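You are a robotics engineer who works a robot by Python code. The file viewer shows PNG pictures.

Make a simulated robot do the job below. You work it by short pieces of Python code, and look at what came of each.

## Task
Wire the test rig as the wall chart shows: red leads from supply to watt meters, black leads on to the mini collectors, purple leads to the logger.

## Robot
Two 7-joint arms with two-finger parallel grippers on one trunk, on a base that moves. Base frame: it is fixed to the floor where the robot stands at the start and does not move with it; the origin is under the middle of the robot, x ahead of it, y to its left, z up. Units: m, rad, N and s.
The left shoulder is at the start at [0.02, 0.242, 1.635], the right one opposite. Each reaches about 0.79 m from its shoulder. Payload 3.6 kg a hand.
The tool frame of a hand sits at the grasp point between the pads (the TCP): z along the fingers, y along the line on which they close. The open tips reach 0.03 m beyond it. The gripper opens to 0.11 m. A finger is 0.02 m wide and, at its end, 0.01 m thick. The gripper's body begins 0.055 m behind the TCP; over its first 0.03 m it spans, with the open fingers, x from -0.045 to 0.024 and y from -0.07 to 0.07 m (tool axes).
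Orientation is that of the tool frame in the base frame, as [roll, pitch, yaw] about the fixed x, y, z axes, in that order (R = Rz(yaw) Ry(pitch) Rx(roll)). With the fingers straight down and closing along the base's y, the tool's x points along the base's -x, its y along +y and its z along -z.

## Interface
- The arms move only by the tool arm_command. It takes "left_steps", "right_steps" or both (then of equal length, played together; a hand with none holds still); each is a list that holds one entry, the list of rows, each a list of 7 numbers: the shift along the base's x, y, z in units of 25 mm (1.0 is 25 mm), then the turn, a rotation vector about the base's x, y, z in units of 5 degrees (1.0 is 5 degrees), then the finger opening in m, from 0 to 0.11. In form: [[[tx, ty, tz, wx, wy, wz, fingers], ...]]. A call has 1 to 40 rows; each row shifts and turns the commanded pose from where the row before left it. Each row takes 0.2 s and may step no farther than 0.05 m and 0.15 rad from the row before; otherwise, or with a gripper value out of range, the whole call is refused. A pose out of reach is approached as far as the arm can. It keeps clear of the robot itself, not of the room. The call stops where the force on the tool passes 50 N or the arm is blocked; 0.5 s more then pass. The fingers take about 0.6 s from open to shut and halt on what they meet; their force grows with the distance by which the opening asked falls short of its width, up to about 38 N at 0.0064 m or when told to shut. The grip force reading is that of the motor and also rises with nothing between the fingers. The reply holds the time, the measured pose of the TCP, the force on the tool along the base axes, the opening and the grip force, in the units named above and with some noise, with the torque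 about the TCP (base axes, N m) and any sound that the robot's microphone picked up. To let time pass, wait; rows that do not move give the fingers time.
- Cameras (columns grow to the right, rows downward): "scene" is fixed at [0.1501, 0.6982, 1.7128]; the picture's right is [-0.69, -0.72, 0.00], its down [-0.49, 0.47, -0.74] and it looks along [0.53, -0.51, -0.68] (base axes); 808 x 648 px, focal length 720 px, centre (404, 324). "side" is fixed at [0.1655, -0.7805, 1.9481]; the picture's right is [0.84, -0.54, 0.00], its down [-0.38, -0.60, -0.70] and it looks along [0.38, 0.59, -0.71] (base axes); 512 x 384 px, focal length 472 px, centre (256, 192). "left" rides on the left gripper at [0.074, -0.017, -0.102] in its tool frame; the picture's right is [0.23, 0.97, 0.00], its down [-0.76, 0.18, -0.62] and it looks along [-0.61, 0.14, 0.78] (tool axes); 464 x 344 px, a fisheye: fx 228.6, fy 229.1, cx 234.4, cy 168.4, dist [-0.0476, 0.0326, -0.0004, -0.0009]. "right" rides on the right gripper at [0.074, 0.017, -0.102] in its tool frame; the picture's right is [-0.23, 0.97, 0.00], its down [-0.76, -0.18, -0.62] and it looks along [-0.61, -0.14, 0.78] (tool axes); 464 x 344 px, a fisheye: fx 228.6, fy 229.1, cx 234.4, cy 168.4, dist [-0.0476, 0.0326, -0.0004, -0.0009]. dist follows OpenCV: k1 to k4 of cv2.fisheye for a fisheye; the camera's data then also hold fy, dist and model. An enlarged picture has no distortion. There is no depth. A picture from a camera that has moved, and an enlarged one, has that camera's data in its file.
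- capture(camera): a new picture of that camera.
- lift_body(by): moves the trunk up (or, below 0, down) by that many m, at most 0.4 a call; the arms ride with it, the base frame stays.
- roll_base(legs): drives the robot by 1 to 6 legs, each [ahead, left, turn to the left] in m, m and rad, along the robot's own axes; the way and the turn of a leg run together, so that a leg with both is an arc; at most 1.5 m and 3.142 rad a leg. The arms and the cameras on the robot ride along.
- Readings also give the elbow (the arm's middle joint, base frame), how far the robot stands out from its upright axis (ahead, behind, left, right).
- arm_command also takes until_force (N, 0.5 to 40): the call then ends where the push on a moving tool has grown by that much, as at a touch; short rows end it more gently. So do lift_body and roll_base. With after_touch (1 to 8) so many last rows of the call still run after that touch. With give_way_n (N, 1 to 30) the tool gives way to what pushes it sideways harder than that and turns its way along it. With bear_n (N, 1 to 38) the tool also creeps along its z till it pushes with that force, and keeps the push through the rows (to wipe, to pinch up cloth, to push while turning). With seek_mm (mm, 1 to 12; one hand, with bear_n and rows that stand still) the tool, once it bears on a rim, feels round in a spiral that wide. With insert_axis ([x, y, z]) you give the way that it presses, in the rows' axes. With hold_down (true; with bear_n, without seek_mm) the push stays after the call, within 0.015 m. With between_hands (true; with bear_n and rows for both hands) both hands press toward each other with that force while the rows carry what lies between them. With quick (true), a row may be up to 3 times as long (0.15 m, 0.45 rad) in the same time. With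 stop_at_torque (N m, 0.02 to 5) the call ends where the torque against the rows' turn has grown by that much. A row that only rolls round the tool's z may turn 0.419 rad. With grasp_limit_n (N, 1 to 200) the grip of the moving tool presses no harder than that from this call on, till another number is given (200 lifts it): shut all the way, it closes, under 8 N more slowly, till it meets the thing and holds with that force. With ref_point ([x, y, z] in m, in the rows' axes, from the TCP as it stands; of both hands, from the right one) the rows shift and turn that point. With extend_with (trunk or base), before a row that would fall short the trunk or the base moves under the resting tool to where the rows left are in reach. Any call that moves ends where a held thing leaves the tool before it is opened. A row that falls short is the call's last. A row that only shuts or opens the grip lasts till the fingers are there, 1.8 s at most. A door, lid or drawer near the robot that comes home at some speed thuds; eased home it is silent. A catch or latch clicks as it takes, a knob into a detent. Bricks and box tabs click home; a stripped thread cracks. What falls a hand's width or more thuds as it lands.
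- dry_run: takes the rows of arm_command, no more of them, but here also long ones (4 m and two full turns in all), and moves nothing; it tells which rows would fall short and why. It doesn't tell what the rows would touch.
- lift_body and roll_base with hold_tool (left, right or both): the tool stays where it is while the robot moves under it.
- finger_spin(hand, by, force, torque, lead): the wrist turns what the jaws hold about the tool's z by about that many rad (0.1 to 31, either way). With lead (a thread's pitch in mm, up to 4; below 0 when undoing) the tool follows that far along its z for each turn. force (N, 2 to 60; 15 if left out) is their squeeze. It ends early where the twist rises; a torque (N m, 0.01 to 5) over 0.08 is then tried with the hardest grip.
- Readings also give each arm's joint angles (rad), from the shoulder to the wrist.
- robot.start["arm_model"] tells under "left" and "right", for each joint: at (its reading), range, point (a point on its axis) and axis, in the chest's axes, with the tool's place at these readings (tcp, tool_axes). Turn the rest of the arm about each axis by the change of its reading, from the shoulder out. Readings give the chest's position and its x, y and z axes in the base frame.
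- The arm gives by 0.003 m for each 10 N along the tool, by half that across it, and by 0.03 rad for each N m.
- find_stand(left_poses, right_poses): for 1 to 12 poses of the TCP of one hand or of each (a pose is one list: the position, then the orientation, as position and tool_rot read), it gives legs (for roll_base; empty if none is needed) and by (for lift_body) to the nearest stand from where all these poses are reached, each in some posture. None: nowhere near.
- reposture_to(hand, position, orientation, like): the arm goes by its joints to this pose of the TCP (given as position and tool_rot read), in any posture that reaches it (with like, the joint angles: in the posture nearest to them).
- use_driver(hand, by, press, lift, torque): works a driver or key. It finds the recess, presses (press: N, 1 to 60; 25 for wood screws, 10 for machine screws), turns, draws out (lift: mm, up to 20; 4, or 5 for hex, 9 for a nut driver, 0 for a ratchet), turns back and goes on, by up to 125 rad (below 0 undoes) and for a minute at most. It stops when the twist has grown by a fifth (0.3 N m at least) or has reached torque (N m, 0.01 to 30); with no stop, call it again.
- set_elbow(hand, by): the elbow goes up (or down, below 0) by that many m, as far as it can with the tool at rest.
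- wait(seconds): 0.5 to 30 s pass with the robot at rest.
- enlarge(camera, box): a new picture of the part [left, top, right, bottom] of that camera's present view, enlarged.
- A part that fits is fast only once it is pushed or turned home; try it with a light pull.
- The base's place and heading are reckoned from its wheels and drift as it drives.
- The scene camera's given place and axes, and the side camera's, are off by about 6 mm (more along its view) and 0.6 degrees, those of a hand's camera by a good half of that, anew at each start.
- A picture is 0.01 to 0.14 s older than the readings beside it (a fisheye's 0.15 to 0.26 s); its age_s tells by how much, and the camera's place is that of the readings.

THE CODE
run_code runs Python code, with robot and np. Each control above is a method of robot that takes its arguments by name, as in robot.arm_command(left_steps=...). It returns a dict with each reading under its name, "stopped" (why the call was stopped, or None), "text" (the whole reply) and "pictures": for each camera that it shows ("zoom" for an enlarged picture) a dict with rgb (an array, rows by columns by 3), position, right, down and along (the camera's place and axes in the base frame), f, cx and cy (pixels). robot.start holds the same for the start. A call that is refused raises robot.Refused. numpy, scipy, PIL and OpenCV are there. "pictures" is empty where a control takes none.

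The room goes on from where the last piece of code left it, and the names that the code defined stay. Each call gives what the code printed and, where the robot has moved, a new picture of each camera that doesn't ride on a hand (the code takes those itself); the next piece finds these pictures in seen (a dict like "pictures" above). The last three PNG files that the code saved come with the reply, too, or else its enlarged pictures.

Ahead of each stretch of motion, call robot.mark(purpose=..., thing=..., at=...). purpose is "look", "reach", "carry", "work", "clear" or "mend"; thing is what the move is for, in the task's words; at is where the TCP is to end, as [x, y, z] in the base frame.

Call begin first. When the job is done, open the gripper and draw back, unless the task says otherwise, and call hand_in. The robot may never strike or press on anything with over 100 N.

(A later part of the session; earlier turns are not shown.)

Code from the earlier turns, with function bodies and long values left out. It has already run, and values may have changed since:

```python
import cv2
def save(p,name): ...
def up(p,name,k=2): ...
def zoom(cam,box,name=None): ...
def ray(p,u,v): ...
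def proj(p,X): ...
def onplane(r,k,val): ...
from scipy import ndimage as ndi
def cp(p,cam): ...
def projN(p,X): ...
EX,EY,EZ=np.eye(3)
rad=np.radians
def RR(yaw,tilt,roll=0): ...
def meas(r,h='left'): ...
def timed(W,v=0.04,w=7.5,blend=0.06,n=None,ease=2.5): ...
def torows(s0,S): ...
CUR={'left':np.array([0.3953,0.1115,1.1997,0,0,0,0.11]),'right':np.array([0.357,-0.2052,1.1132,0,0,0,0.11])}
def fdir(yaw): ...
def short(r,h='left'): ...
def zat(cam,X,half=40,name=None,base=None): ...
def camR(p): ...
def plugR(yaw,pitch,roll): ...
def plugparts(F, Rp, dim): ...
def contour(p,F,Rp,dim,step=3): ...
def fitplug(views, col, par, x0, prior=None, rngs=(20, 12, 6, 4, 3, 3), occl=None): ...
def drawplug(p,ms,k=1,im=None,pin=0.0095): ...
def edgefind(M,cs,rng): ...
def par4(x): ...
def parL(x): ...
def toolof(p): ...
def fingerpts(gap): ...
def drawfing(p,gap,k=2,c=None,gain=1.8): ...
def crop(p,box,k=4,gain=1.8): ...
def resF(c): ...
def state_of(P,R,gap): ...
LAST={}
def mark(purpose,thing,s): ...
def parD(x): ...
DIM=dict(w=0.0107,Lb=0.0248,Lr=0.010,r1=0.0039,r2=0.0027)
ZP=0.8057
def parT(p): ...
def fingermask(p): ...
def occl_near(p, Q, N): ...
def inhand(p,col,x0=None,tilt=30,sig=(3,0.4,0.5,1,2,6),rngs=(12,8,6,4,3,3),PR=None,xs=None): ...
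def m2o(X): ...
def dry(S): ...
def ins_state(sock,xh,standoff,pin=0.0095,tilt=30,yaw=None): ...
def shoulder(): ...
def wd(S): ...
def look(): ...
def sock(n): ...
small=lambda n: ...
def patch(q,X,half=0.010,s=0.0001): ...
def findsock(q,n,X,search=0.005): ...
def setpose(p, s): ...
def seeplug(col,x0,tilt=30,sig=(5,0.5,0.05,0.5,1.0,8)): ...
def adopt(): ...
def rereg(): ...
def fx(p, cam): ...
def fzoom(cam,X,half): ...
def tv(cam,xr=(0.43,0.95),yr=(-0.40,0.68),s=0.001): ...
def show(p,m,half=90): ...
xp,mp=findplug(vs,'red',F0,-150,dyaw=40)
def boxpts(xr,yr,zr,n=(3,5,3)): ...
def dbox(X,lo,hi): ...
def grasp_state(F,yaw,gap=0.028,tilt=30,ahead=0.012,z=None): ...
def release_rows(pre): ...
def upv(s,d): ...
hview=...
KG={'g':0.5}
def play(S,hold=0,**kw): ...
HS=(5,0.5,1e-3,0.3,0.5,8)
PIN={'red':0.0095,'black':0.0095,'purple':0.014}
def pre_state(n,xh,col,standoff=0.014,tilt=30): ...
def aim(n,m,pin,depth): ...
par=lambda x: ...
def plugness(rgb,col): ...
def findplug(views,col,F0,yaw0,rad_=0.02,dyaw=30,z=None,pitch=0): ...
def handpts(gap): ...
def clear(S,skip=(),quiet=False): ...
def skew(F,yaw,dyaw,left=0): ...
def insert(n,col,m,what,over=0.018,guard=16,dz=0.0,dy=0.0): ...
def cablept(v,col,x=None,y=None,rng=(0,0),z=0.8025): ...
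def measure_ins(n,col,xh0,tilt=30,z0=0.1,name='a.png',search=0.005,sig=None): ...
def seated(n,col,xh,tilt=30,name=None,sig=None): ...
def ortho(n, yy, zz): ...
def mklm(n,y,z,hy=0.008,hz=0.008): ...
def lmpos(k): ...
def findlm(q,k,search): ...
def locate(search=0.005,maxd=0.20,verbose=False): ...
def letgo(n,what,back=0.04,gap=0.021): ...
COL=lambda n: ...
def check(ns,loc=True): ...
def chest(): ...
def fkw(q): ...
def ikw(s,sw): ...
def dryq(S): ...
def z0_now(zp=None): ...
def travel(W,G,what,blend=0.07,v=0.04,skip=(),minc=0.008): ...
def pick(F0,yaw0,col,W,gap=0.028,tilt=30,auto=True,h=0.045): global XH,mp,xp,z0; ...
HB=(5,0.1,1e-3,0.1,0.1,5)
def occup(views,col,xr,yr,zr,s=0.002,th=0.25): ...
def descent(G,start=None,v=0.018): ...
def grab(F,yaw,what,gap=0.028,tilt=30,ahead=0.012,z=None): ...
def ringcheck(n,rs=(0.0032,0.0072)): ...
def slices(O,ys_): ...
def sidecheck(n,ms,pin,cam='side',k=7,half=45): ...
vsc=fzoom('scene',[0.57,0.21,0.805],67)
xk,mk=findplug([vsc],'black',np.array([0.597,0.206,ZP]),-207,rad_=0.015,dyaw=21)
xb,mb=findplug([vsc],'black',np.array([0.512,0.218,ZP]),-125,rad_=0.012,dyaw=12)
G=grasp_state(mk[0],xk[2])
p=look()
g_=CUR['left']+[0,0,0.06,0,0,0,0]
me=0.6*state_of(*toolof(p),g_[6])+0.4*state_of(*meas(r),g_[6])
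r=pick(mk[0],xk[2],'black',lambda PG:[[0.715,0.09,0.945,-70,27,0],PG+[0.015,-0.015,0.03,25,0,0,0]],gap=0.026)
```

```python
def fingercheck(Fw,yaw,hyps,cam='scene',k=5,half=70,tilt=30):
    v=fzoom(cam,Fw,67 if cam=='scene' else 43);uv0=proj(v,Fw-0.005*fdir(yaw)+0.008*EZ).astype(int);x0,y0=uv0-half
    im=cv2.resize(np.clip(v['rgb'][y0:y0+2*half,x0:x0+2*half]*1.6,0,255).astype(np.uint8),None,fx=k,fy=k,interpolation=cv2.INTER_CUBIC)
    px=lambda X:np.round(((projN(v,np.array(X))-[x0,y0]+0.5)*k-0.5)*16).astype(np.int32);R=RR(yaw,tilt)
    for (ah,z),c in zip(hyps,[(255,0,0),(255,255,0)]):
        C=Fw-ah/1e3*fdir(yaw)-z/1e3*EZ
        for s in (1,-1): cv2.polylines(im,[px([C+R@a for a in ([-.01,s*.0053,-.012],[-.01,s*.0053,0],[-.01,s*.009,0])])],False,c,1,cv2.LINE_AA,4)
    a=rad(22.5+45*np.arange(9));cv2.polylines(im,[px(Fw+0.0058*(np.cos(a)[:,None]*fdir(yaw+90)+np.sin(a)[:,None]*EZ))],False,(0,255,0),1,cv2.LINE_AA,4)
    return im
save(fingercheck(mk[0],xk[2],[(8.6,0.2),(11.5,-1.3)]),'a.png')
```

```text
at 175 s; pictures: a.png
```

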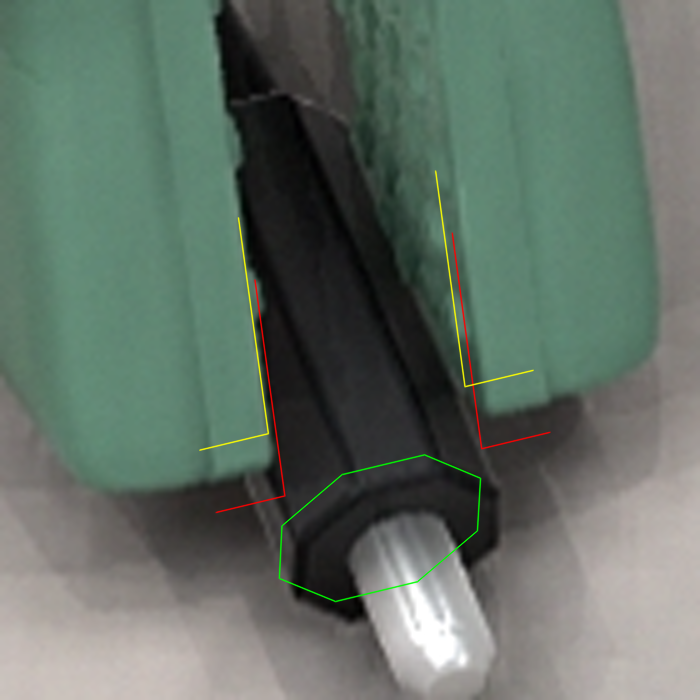

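```python
z0=-1.0;XH=np.array([11.0,0,z0,0,0,0]);T=pre_state('Gout',XH,'black',standoff=0.011);c=CUR['left'].copy()
r=travel([c+[0.008,-0.005,0.045,15,0,0,0],[0.665,0.165,0.895,-110,28,0,0],[0.735,0.145,0.915,-25,28,0,0],T+[-0.002,0,0.035,0,0,0,0],T],None,('carry','black lead plug to green watt meter OUT'),blend=0.035,minc=0.006)
if r: XH,m=measure_ins('Gout','black',XH,z0=z0,sig=HB);up(fzoom('side',sock('Gout')-[0.04,-0.02,0],43),'b.png',1.5)
```

```text
clear {'table': (0.005, 'finger', 0), 'rig': (0.0228, 'finger', 30), 'wall': (0.1764, 'wrist', 7), 'plug': (0.0135, 'finger', 29)} wrist dist 0.317..0.404
t=183.3 rows=31 stop=None F=[-0.7, 0.0, 0.4] gap=0.0098 grip=38.1 q=[-0.35  0.19  0.48  2.07  0.6  -1.49  0.82] off [-0.4 -1.8 -0.  -0.1  0.2 -0.1] chest z 1.294
  >> stops so far: 1, the hardest at 63 N
rig shift mm/deg [ 0.2  -0.34 -1.07  0.09  0.12 -0.05] sd [0.11 0.09 0.05] sockets ['Yout', 'Ydata', 'Gdata', 'Bdata'] labels 13 res max 3.0
in hand [ 9.29  0.34 -0.37  0.98  0.    5.87] (66, 176, 0.77)
in hand [ 1.013e+01 -5.000e-02 -1.000e+00 -0.000e+00  1.000e-02  1.000e+00] (63, 176, 0.56)
socket - tip mm [12.2   0.34 -1.1 ]
at 183 s; pictures: scene, side, a.png, b.png
```

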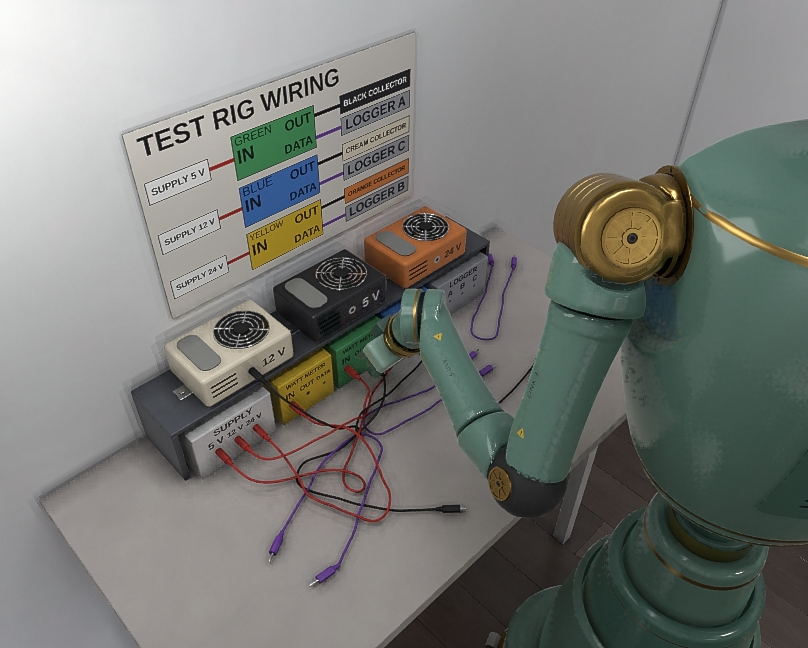

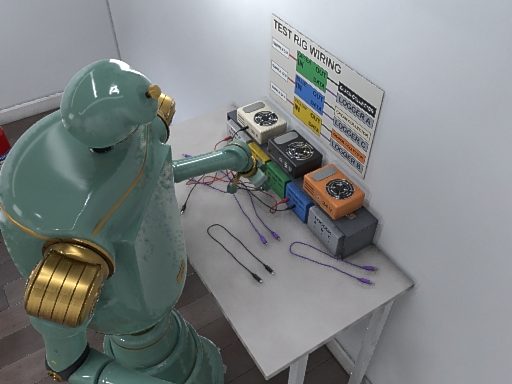

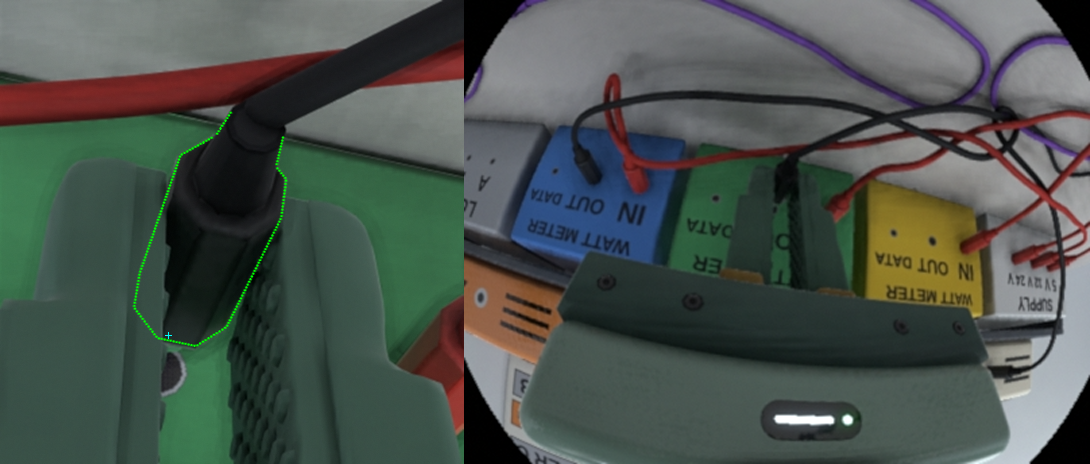

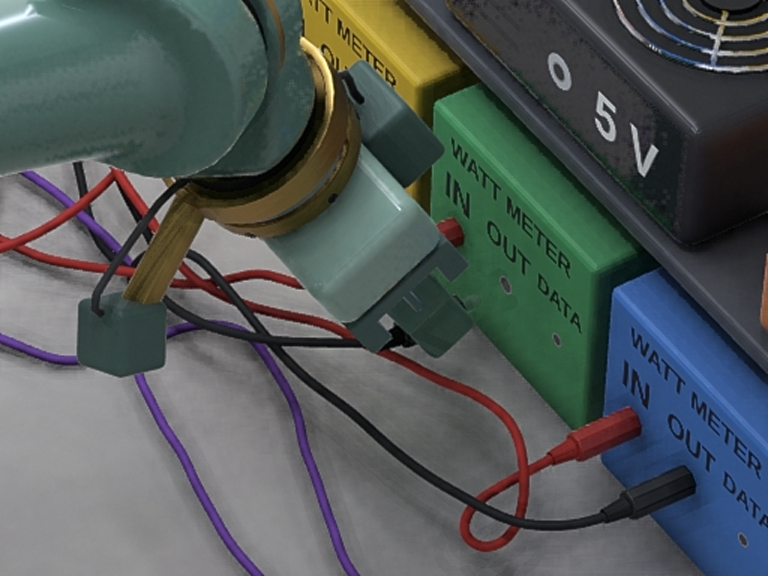

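```python
def bright(q,m,pin,box=(120,80,320,400),k=2,gain=3):
    im=drawplug(dict(q,rgb=np.clip(q['rgb'].astype(float)*gain,0,255).astype(np.uint8)),m,k=k,pin=pin);return im[box[1]*k:box[3]*k,box[0]*k:box[2]*k]
a=bright(LAST['hq'],m,0.0095);b=sidecheck('Gout',[m],0.0095,half=40,k=8)
save(np.hstack([a,b]),'a.png')
```

```text
anchor [[-0.3, -1.2], [-0.8, -2.2]]
at 183 s; pictures: a.png
```

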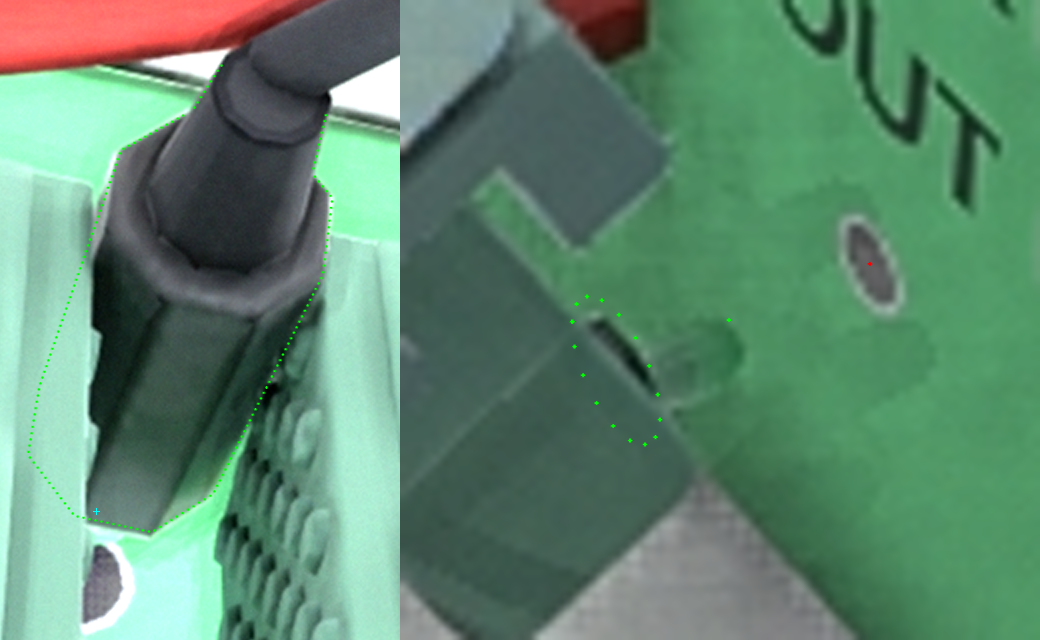

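```python
a=ringcheck('Gout',(0.0032,0.004))
ims=[fzoom('side',LAST['mv'](sock('Gout'))-0.012*EX,43) for i in range(2)];v=ims[0];uv0=proj(v,LAST['mv'](sock('Gout'))-0.014*EX).astype(int)
w=np.mean([i['rgb'].astype(float) for i in ims],0)[uv0[1]-24:uv0[1]+24,uv0[0]-30:uv0[0]+30];w=np.clip((w-w.mean((0,1)))*4+128,0,255).astype(np.uint8)
save(np.hstack([a,cv2.resize(w,None,fx=10,fy=10,interpolation=cv2.INTER_CUBIC)]),'a.png')
print(LAST['r']['left_wrist_force'],LAST['r']['left_moment'])
```

```text
[-0.7, 0.0, 0.4] [0.02, -0.01, 0.03]
at 183 s; pictures: a.png
```

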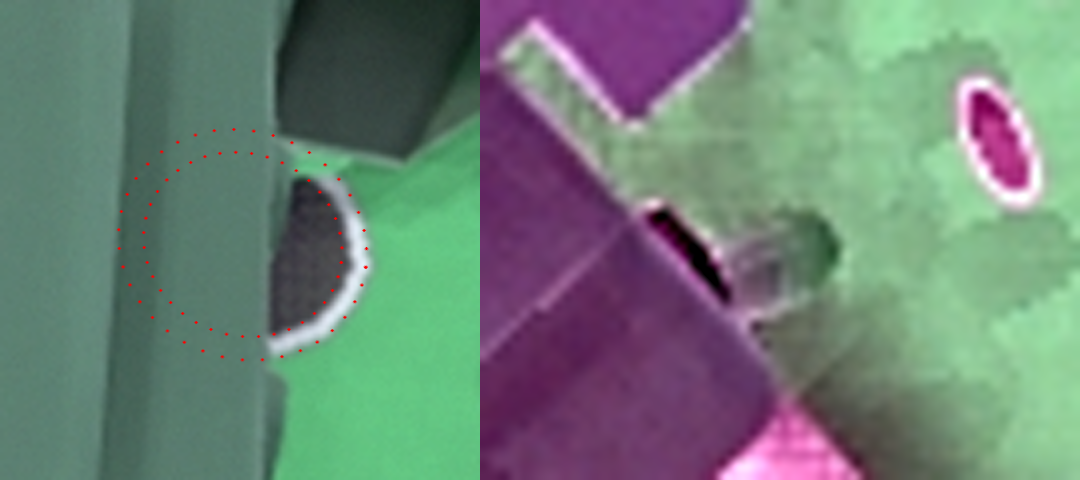

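```python
r=insert('Gout','black',m,'black lead plug into green watt meter OUT',dz=0.0007,dy=0.0003);d=seated('Gout','black',XH,sig=HB)
if 'snap' in r['text'] and abs(d[0])<2.5:
    r=letgo('Gout','black lead plug in green OUT',gap=0.019)
    save(check(['Gout','Gin']),'a.png');save(tv('scene',yr=(0.0,0.55),xr=(0.46,0.88)),'b.png')
    vsc=fzoom('scene',[0.53,0.23,0.805],67);xb,mb=findplug([vsc],'black',mb[0],xb[2],rad_=0.015,dyaw=18)
```

```text
t=186.6 rows=18 stop=stopped in row 14 (left hand): the force on the tool changed by as much as was asked; the commanded pose now lies on the row's line, as far along as the tool got F=[-4.7, 0.1, 4.3] gap=0.0097 grip=37.6 q=[-0.29  0.23  0.48  2.    0.62 -1.52  0.82] off [-19.   -1.   -0.2  -0.   -0.3   0.2] chest z 1.2952
  >> heard: snap
  >> stops so far: 1, the hardest at 63 N
   resynced
short of home mm [ 1.1  0.6 -0.3]
rig shift mm/deg [-0.31 -0.88  0.18  0.01  0.05 -0.12] sd [0.11 0.09 0.05] sockets ['Yout', 'Ydata', 'Gdata', 'Bdata'] labels 12 res max 3.6
in hand [ 1.007e+01  2.500e-01 -1.000e+00  7.300e-01  1.000e-02  3.070e+00] (66, 175, 0.55)
socket - plug front mm [ 0.72 -0.63  0.38]
t=188.4 rows=6 stop=None F=[0.0, -0.2, 0.3] gap=0.019 grip=0.0 q=[-0.32  0.2   0.52  2.16  0.69 -1.66  0.87] off [ 2.5  0.4  1.3  0.1  0.4 -0.2] chest z 1.2944
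  >> stops so far: 1, the hardest at 63 N
rig shift mm/deg [-1.03 -0.02  2.97  0.11  0.13 -0.13] sd [0.1  0.1  0.07] sockets ['Yout', 'Ydata', 'Gdata', 'Bdata'] labels 13 res max 2.5
   Gout out by mm / yaw / pitch / roll [-1.7 -1.6  5.9 -1.9] (64, 207, 0.22)
   Gin out by mm / yaw / pitch / roll [-0.1 -2.   1.7  1.4] (204, 204, 1.41)
plug [ 509.6  219.9 -126.1    8.8] (51, 108, 0.73) coarse 0.64 [ 508.6  220.8 -129.9]
at 188 s; pictures: scene, side, a.png, b.png
```

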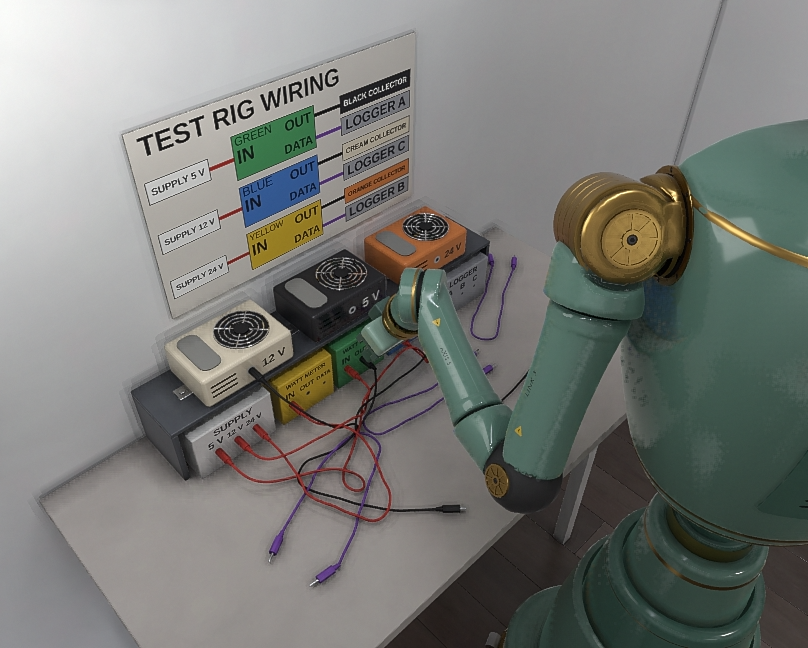

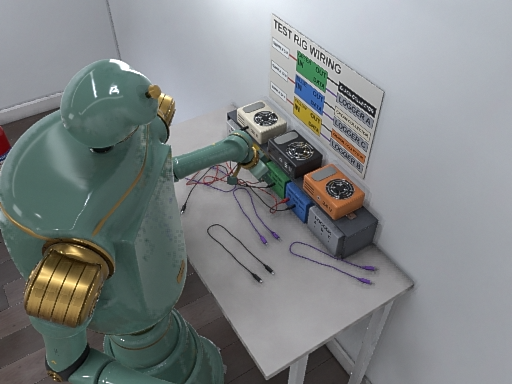

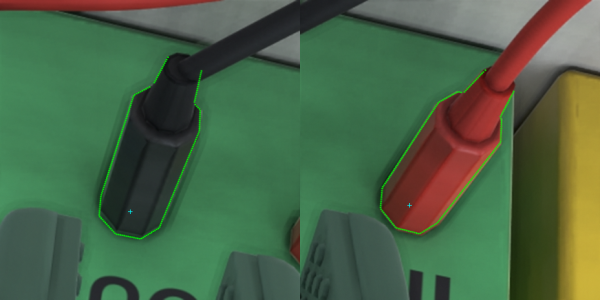

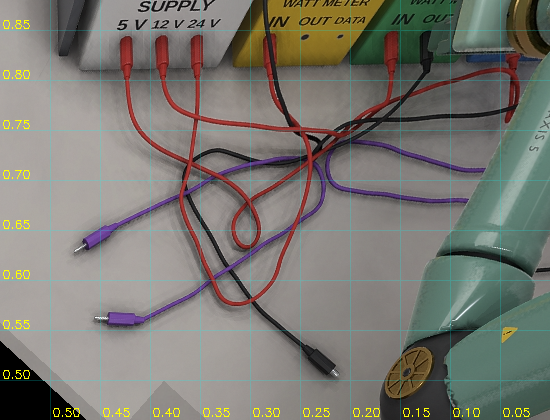

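```python
def grab(F,yaw,what,gap=0.028,tilt=30,ahead=0.0125,z=None):
    G=grasp_state(F,yaw,gap,tilt,ahead,z);mark('reach',what,G);up_=lambda h:G+[0,0,h,0,0,0,0];st=CUR['left']
    W=[st,up_(0.016),up_(0.004)] if st[2]-G[2]>0.025 else [st,up_(0.004)]
    S=list(timed(W,v=0.005,w=3,blend=0.012,ease=1))+[up_(h) for h in np.arange(0.003,-0.0041,-0.001)];Gc=S[-1].copy();Gc[6]=0
    r=play(S+[Gc],until_force=2.5,after_touch=1);CUR['left'][6]=0;LAST['touch']=r['stopped'] is not None or r['left_wrist_force'][2]>1.2
    print('   touch',LAST['touch'],'corner z by reading %.4f'%(LAST['meas'][2]+0.03*RR(*LAST['meas'][3:6])[2,2]-0.01*np.sin(rad(tilt))));return r
def pick(F0,yaw0,col,W,gap=0.028,tilt=30,auto=True,h=0.035):
    global XH,z0,xp,mp
    G=grasp_state(F0,yaw0,gap,tilt);PG=G+[0,0,h,0,0,0,0]
    r=travel([list(w)+[gap] if len(w)==6 else w for w in W(PG)]+[PG],G,('reach',col+' lead plug'))
    if r is None: return None
    v=hview(F0-0.014*fdir(yaw0));xp,mp=findplug([v],col,F0,yaw0,rad_=0.012,dyaw=12);im1=drawplug(v,mp,pin=PIN[col]);save(im1,'a.png')
    if auto and not r['stopped'] and np.linalg.norm(mp[0]-F0)<0.007 and abs(xp[2]-yaw0)<6:
        r=grab(mp[0],xp[2],col+' lead plug',gap=gap,tilt=tilt);z0=5.35-10*np.sin(rad(tilt))
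        XH,m,q=seeplug(col,np.array([12,0,z0,0,0,(xp[3]+22.5)%45-22.5 if abs(xp[3])>12 else 0]),tilt=tilt,sig=HS if col!='black' else HB);save(np.hstack([im1,drawplug(q,m,pin=PIN[col])]),'a.png')
    return r
r=pick(mb[0],-128,'black',lambda PG:[[0.70,0.17,0.925,-35,28,0],PG+[0.03,0.0,0.035,15,0,0,0]],gap=0.026)
```

```text
clear {'table': (0.0005, 'finger', 20), 'rig': (0.0238, 'finger', 0), 'wall': (0.1838, 'finger', 0), 'plug': (0.0279, 'finger', 0)} wrist dist 0.302..0.388
t=192.7 rows=20 stop=None F=[0.1, -0.3, 0.2] gap=0.0257 grip=0.0 q=[-0.92  0.24  0.77  2.05  1.87 -2.   -1.46] off [-0.5 -1.   0.5  0.1 -0.  -0.1] chest z 1.294
  >> stops so far: 1, the hardest at 63 N
plug [ 510.   220.3 -131.2    6.8] (135, 159, 0.26) coarse 0.78 [ 510.6  221.9 -131. ]
t=196.8 rows=17 stop=None F=[-0.2, -0.6, 1.4] gap=0.0098 grip=38.5 q=[-0.83  0.22  0.72  1.93  1.78 -2.   -1.57] off [-1.1 -0.1  2.7  0.3  0.  -0.1] chest z 1.2963
  >> a touch in row 14; it went on from row 17
  >> stops so far: 1, the hardest at 63 N
   touch True corner z by reading 0.7996
in hand [ 9.98 -0.14  0.35  0.92  0.   -1.42] (62, 175, 0.96)
at 197 s; pictures: scene, side, a.png
```

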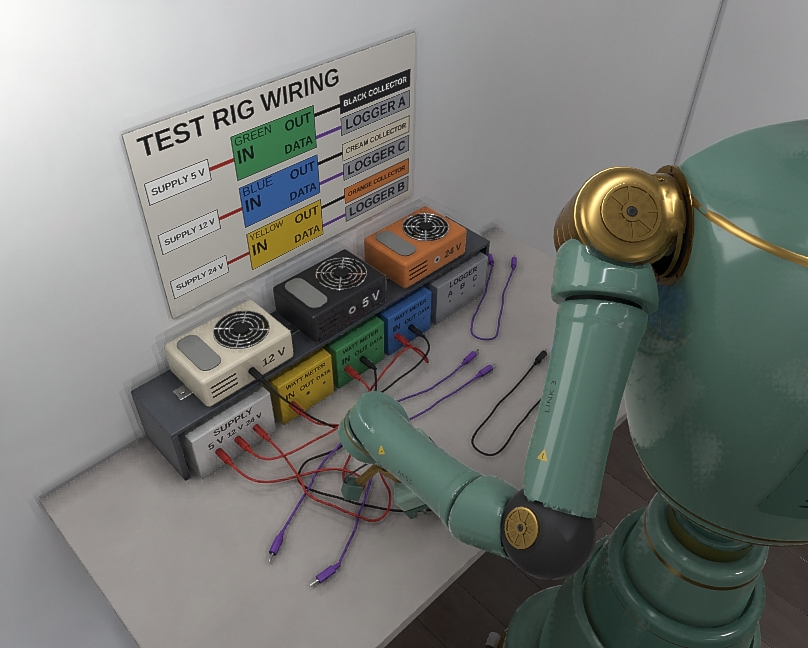

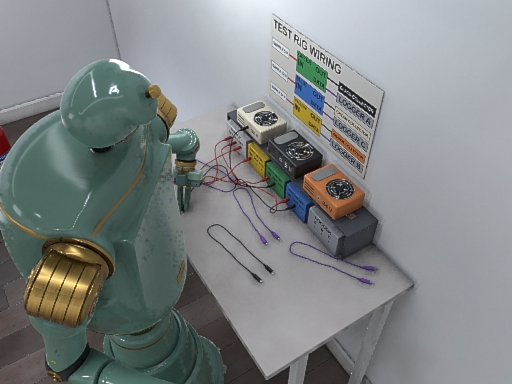

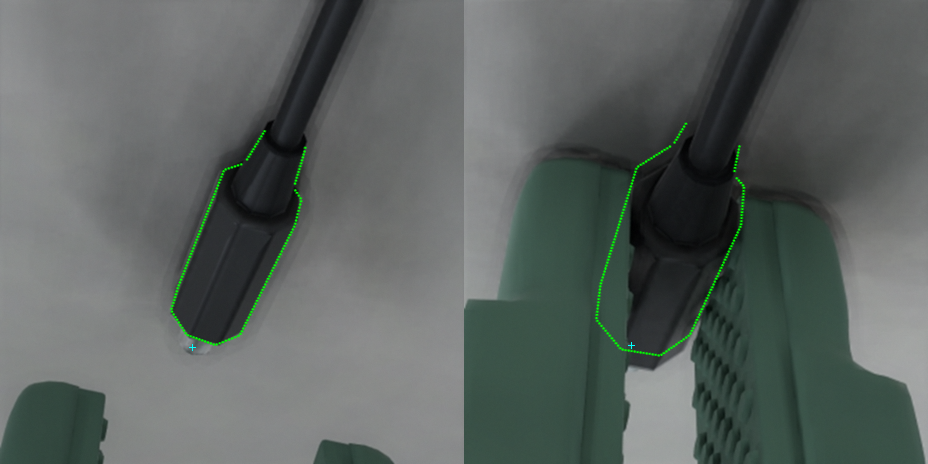

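```python
CUR['left']=LAST['meas'].copy();CUR['left'][2]-=0.0004;CUR['left'][6]=0;KG['g']=0.6
_grab=grab
def grab(*a,**k):
    r=_grab(*a,**k)
    if LAST['touch']: CUR['left']=LAST['meas'].copy();CUR['left'][2]-=0.0004;CUR['left'][6]=0;KG['g']=0.6
    return r
def scan_ahead(p,x0,tilt):
    P,R=toolof(p);Rb=R@RR(0,tilt).T;C=P+0.03*R[:,2];q=cp(p,'left');I=np.log(ndi.gaussian_filter(q['rgb'].astype(float),(1,1,0))+8);best=[]
    rb=DIM['w']/2/np.cos(np.pi/8);a=rad(np.array([22.5,67.5,112.5]));V=np.c_[np.zeros(3),rb*np.cos(a),rb*np.sin(a)];fm=fingermask(q)
    for ah in np.arange(5,20,0.2):
        F=C+Rb@np.array([ah,0,x0[2]])/1e3;uv=projN(q,F+V@(Rb@plugR(-0.3,0,x0[5])).T);sc=[]
        for i in (0,1):
            e=uv[i+1]-uv[i];n=np.array([e[1],-e[0]])/np.linalg.norm(e);n*=np.sign(n[1])
            for t in np.linspace(0.1,0.9,8):
                u=uv[i]+t*e
                if u[0]<170: continue
                g=lambda w:np.array([ndi.map_coordinates(I[...,c],[[w[1]],[w[0]]],order=1)[0] for c in range(3)])
                sc.append(np.linalg.norm(g(u+2*n)-g(u-2*n)))
        best.append((np.mean(sc),ah))
    return max(best)[1]
def seeplug(col,x0,tilt=30,sig=None):
    p=setpose(zoom('left',[205,100,275,170]),CUR['left']);x0=np.array(x0,float);x0[0]=scan_ahead(p,x0,tilt)
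    if col=='black' and (sig is None or sig==HB): x0[3]=-0.3;x0[4]=1.5;sig=(0.05,0.05,1e-3,0.05,0.05,2)
    xh,info,m,q=inhand(p,col,x0=x0,tilt=tilt,sig=sig or HS,rngs=(6,4,3,3));print('in hand',xh.round(2),info,'scan %.1f'%x0[0]);LAST['hq']=q;LAST['hm']=m
    return xh,m,q
z0=0.35;XH,m,q=seeplug('black',[12,0,z0,0,0,0],sig=HB);im1=bright(q,m,0.0095,k=1,box=(100,60,340,420),gain=2)
T=pre_state('Cblack',XH,'black');c=CUR['left'].copy()
r=travel([c+[0.01,0,0.07,6,0,0,0],[0.66,0.19,0.95,-55,26,0,0],T+[-0.03,0.003,0.004,-5,0,0,0],T],None,('carry','black lead plug to black collector'),blend=0.05,v=0.03)
if r: XH,m=measure_ins('Cblack','black',XH,z0=z0,sig=HB);save(np.hstack([np.pad(im1,((0,120),(0,0),(0,0))),np.pad(bright(LAST['hq'],m,0.0095,k=1,box=(100,60,340,420)),((0,120),(0,0),(0,0))),ringcheck('Cblack')]),'b.png')
```

```text
in hand [13.8  -0.32  0.35 -0.73  1.49 -2.32] (59, 175, 0.44) scan 13.8
clear {'table': (0.0045, 'finger', 0), 'rig': (0.0286, 'finger', 21), 'wall': (0.1699, 'finger', 21), 'plug': (0.0873, 'finger', 21)} wrist dist 0.275..0.387
t=201.8 rows=22 stop=None F=[0.1, 0.0, 0.6] gap=0.0099 grip=38.1 q=[-0.24  0.28  0.57  2.28  0.9  -1.98  1.01] off [ 1.   0.3 -0.4 -0.4  0.1  0.4] chest z 1.2961
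  >> stops so far: 1, the hardest at 63 N
rig shift mm/deg [ 0.4  -0.77 -0.31 -0.15  0.04  0.12] sd [0.12 0.09 0.09] sockets ['Yout', 'Ydata', 'Gdata', 'Bdata', 'Corange'] labels 17 res max 2.3
in hand [ 1.339e+01 -4.500e-01  2.600e-01 -7.400e-01  1.000e-02 -2.400e-01] (75, 170, 0.35) scan 13.4
in hand [13.28 -0.48  0.35 -0.79  0.08 -0.63] (71, 170, 0.36) scan 13.4
socket - tip mm [14.3  -0.22 -0.12]
at 202 s; pictures: scene, side, a.png, b.png
```

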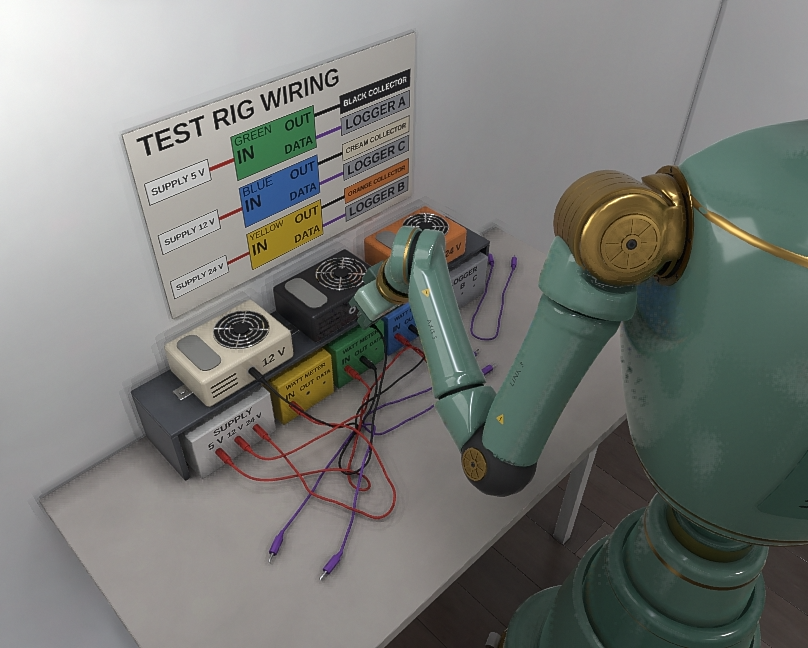

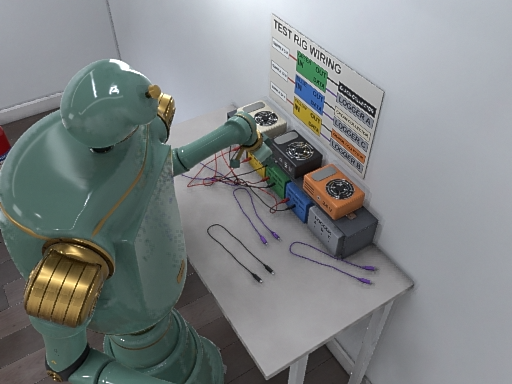

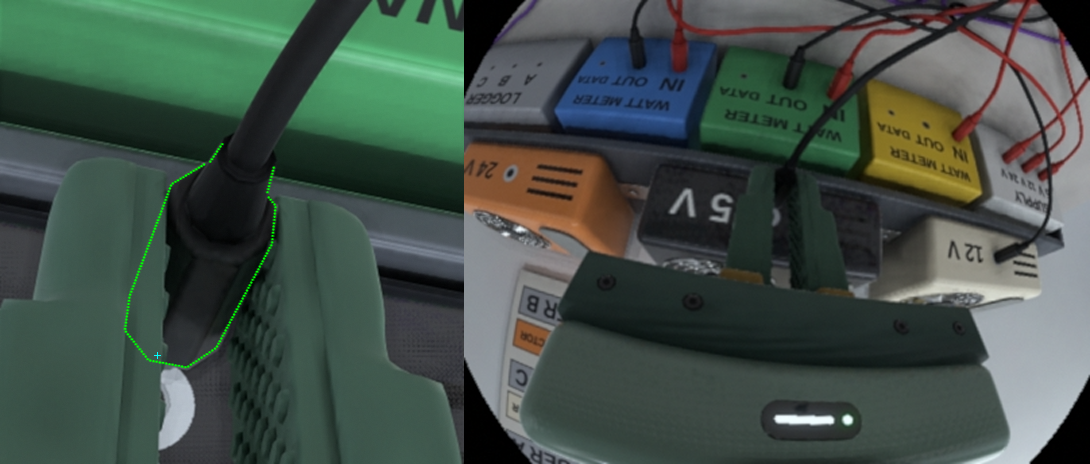

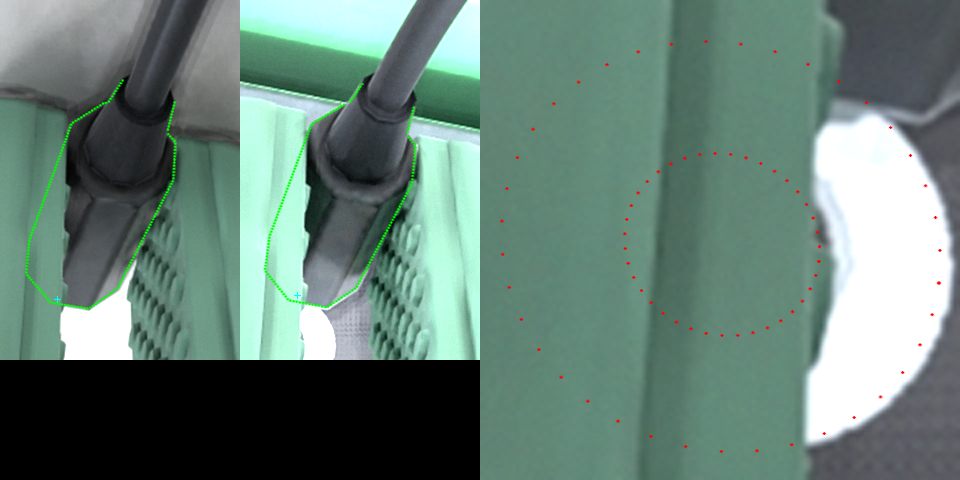

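```python
r=insert('Cblack','black',m,'black lead plug into black collector',dz=-0.0002);d=seated('Cblack','black',XH,sig=HB)
if 'snap' in r['text'] and abs(d[0])<2.5:
    r=letgo('Cblack','black lead plug in black collector',back=0.035)
    save(check(['Cblack']),'a.png');save(tv('side',yr=(-0.36,0.45),xr=(0.46,0.93)),'b.png')
    vsd=fzoom('side',[0.61,-0.12,0.805],43);xa,ma=findplug([vsd],'black',np.array([0.634,-0.135,ZP]),-82,rad_=0.015,dyaw=15);xb,mb=findplug([vsd],'black',np.array([0.589,-0.143,ZP]),-80,rad_=0.015,dyaw=15)
```

```text
t=205.2 rows=19 stop=stopped in row 14 (left hand): the force on the tool changed by as much as was asked; the commanded pose now lies on the row's line, as far along as the tool got F=[-6.8, 0.9, -0.2] gap=0.0099 grip=38.1 q=[-0.17  0.32  0.57  2.19  0.92 -1.99  1.01] off [-18.   -0.5   1.4   0.2  -0.5   0. ] chest z 1.2945
  >> heard: snap
  >> stops so far: 1, the hardest at 63 N
   resynced
short of home mm [-0.   0.1 -2. ]
rig shift mm/deg [ 0.66 -0.57  0.87  0.1   0.    0.01] sd [0.1  0.08 0.09] sockets ['Yout', 'Ydata', 'Gdata', 'Bdata', 'Corange'] labels 17 res max 2.9
in hand [17.4  -0.21  0.35 -1.75  6.07 -0.86] (64, 181, 0.68) scan 17.4
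socket - plug front mm [-3.62 -0.39 -0.24]
at 205 s; pictures: scene, side, 710_zoom.png, 711_zoom.png, 712_zoom.png
```

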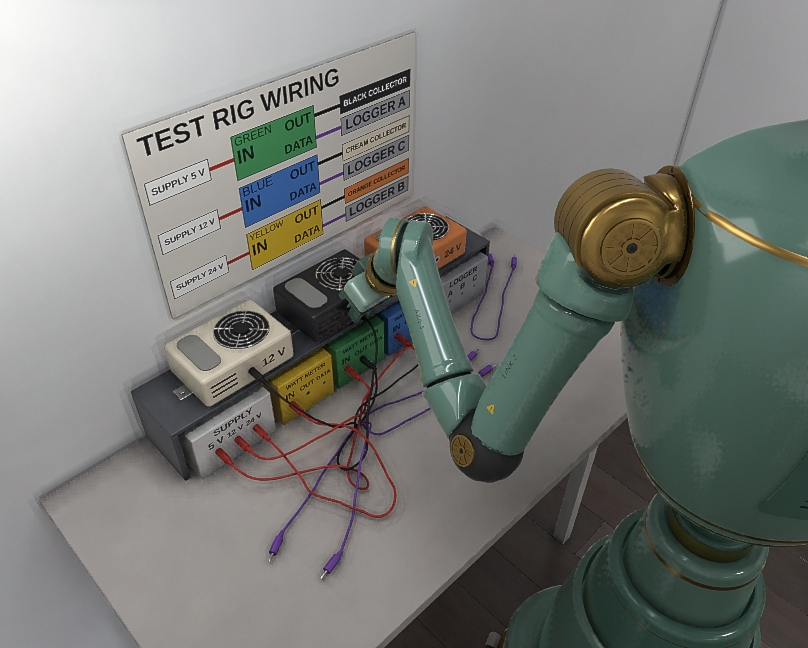

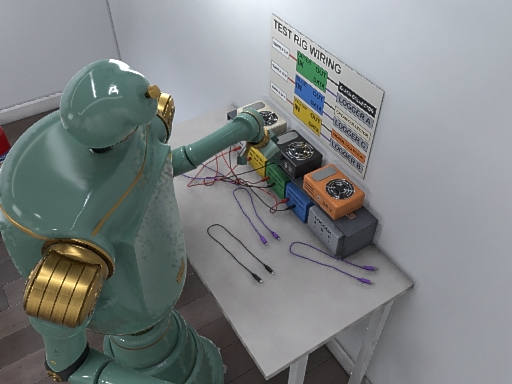

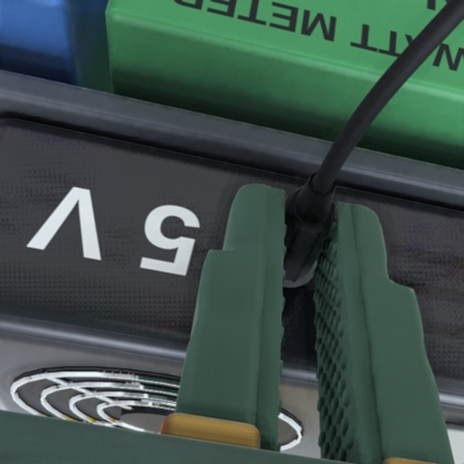

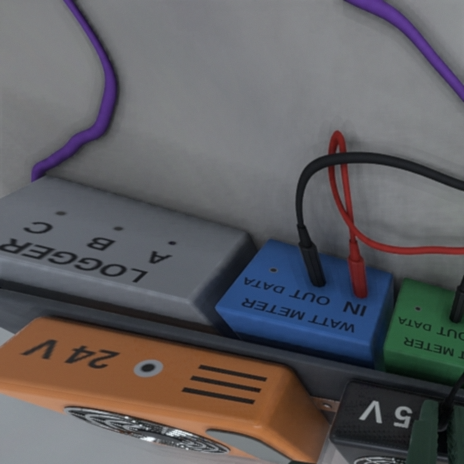

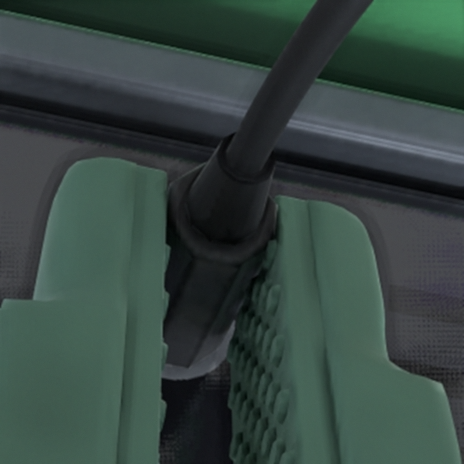

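```python
r=letgo('Cblack','black lead plug in black collector',back=0.035)
im=check(['Cblack']);save(np.hstack([np.pad(im,((0,164),(0,0),(0,0))),cv2.resize(LAST['p']['rgb'],(626,464),interpolation=cv2.INTER_CUBIC)]),'a.png')
vsc=fzoom('scene',[0.75,0.25,0.85],85);vsd=fzoom('side',[0.75,0.25,0.85],43);save(vsc,'b.png');up(vsd,'c.png',1.6)
vs_=fzoom('side',[0.61,-0.12,0.805],43);xa,ma=findplug([vs_],'black',np.array([0.634,-0.135,ZP]),-82,rad_=0.015,dyaw=15);xb,mb=findplug([vs_],'black',np.array([0.589,-0.143,ZP]),-80,rad_=0.015,dyaw=15)
```

```text
t=207.0 rows=6 stop=None F=[-1.1, 0.5, 0.7] gap=0.021 grip=0.0 q=[-0.17  0.3   0.61  2.32  1.03 -2.17  1.1 ] off [-0.2 -0.6 -0.6 -0.1  0.5 -0.2] chest z 1.2947
  >> stops so far: 1, the hardest at 63 N
rig shift mm/deg [ 1.16 -0.33  1.48  0.09  0.11  0.  ] sd [0.14 0.11 0.11] sockets ['Yout', 'Ydata', 'Gdata', 'Bdata', 'Corange'] labels 18 res max 2.2
   Cblack out by mm / yaw / pitch / roll [-0.  -1.4  0.2 -2.2] (147, 191, 0.87)
plug [ 6.326e+02 -1.278e+02 -7.880e+01  3.000e-01] (31, 44, 0.34) coarse 0.69 [ 632. -130.  -79.]
plug [ 5.881e+02 -1.390e+02 -7.740e+01  3.000e-01] (31, 45, 0.22) coarse 0.69 [ 587. -138.  -77.]
at 207 s; pictures: scene, side, a.png, b.png, c.png
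```

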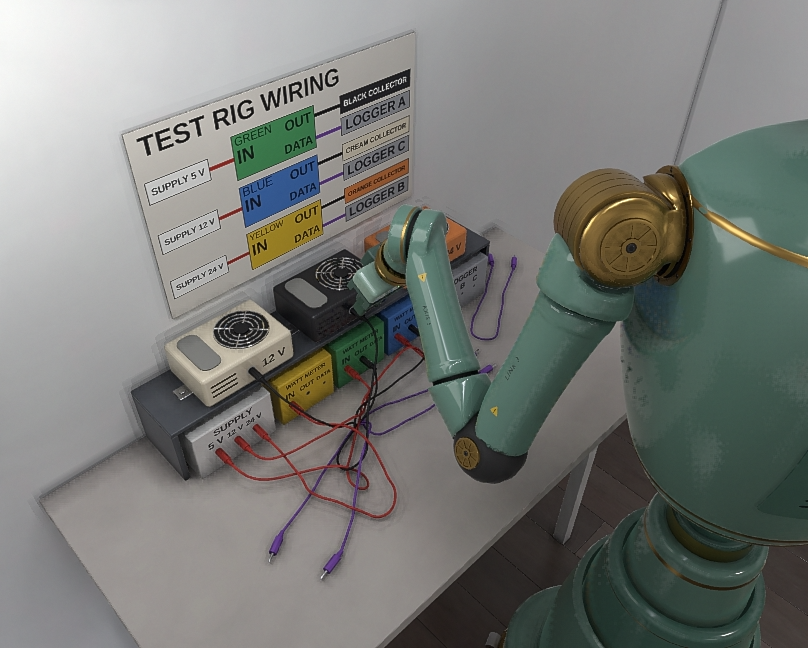

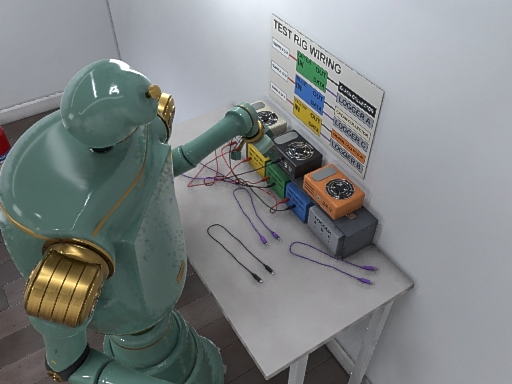

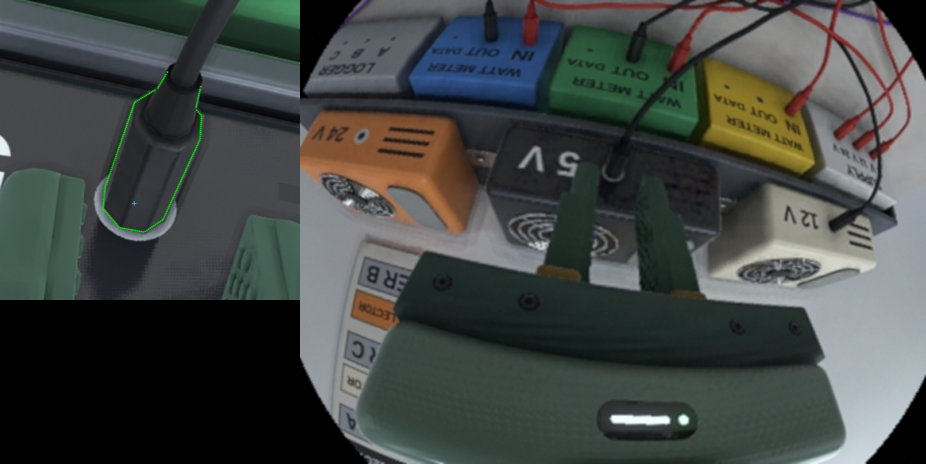

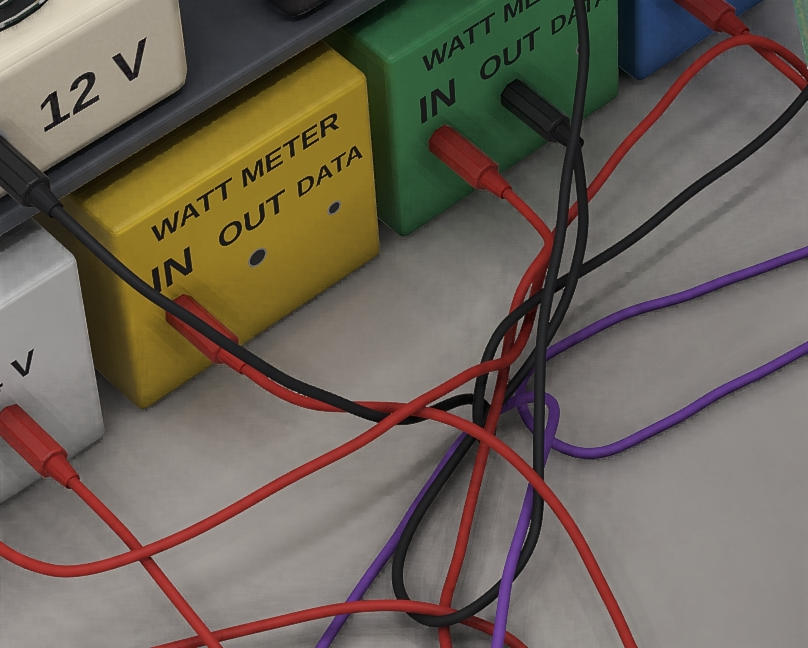

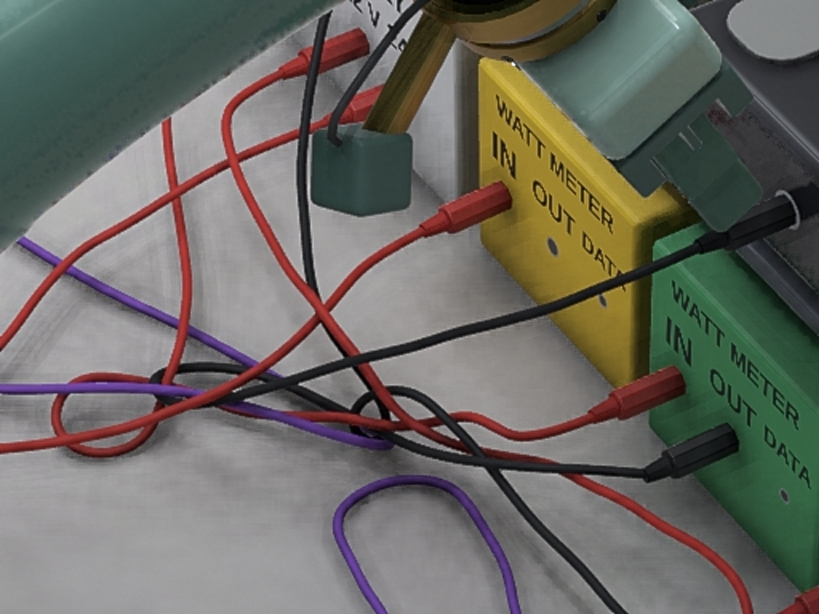

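```python
sc0m=cp(robot.start['pictures']['scene'],'scene')
def trace(im_pts,k,x0,y0):
    P_=np.array([onplane(ray(sc0m,x0+u/k,y0+v/k),2,0.803) for u,v in im_pts]);
    from scipy.interpolate import splprep,splev
    t,_=splprep(P_[:,:2].T,s=0);Q=np.array(splev(np.linspace(0,1,400),t)).T;return np.linalg.norm(np.diff(Q,axis=0),axis=1).sum()
k=648/200;x0=380-808/k/2
print('P1',trace([(72,503),(140,425),(205,350),(240,305),(295,258),(345,197),(385,182),(430,198),(440,230),(400,305),(340,368),(298,415),(262,465),(174,557)],k,x0,400))
print('K1',trace([(104,220),(170,278),(228,335),(275,388),(340,438),(400,490),(440,499),(485,470),(492,430),(445,388),(370,345),(320,308),(250,240),(168,165)],k,x0,400))
save(fzoom('scene',[0.68,0.28,0.81],67),'a.png')
```

```text
P1 0.4664135791722075
K1 0.48069831077675534
at 207 s; pictures: a.png
```

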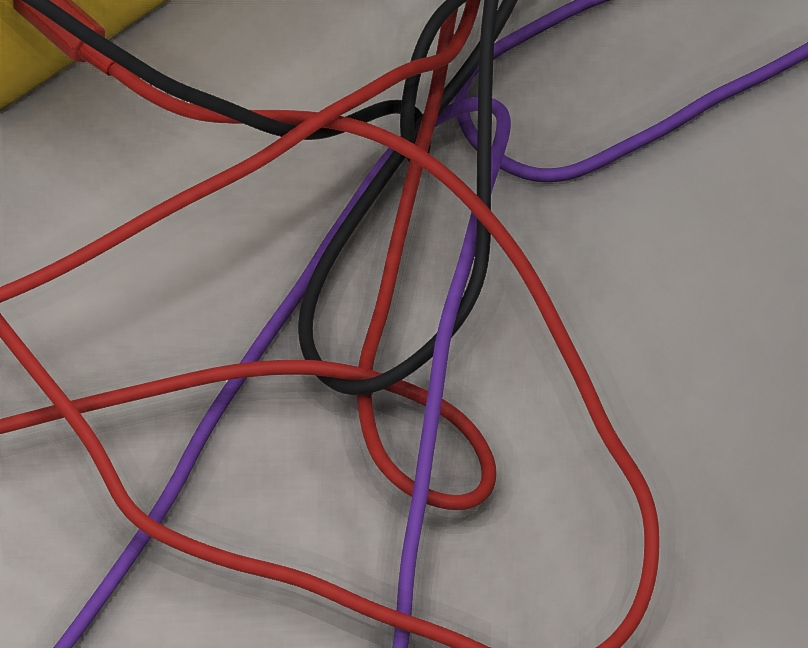

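```python
r=pick(ma[0],xa[2],'black',lambda PG:[[0.745,0.06,0.99,-15,28,0],PG+[0.025,0.02,0.045,12,0,0,0]],gap=0.026)
```

```text
clear {'table': (0.0005, 'finger', 14), 'rig': (0.028, 'finger', 0), 'wall': (0.1679, 'finger', 0), 'plug': (0.0218, 'finger', 0)} wrist dist 0.264..0.366
t=210.2 rows=14 stop=None F=[1.1, -0.5, -0.4] gap=0.0258 grip=0.1 q=[-0.23  0.37 -0.2   2.15  0.9  -1.51  0.09] off [ 2.1 -0.1  1.7 -0.2 -0.1  0.3] chest z 1.2944
  >> stops so far: 1, the hardest at 63 N
plug [ 632.8 -128.9  -80.     5.7] (131, 156, 0.24) coarse 0.71 [ 632.6 -128.8  -78.8]
t=214.2 rows=17 stop=None F=[-0.2, 0.2, 0.5] gap=0.0097 grip=38.2 q=[-0.24  0.35 -0.22  2.03  0.85 -1.37 -0.04] off [-0.9  0.2  4.  -0.1 -0.1  0.1] chest z 1.2952
  >> a touch in row 15; it went on from row 17
  >> stops so far: 1, the hardest at 63 N
   touch False corner z by reading 0.8008
in hand [14.03 -0.66  0.35 -3.41  1.51 -0.53] (49, 175, 0.45) scan 13.8
at 214 s; pictures: scene, side, a.png
```

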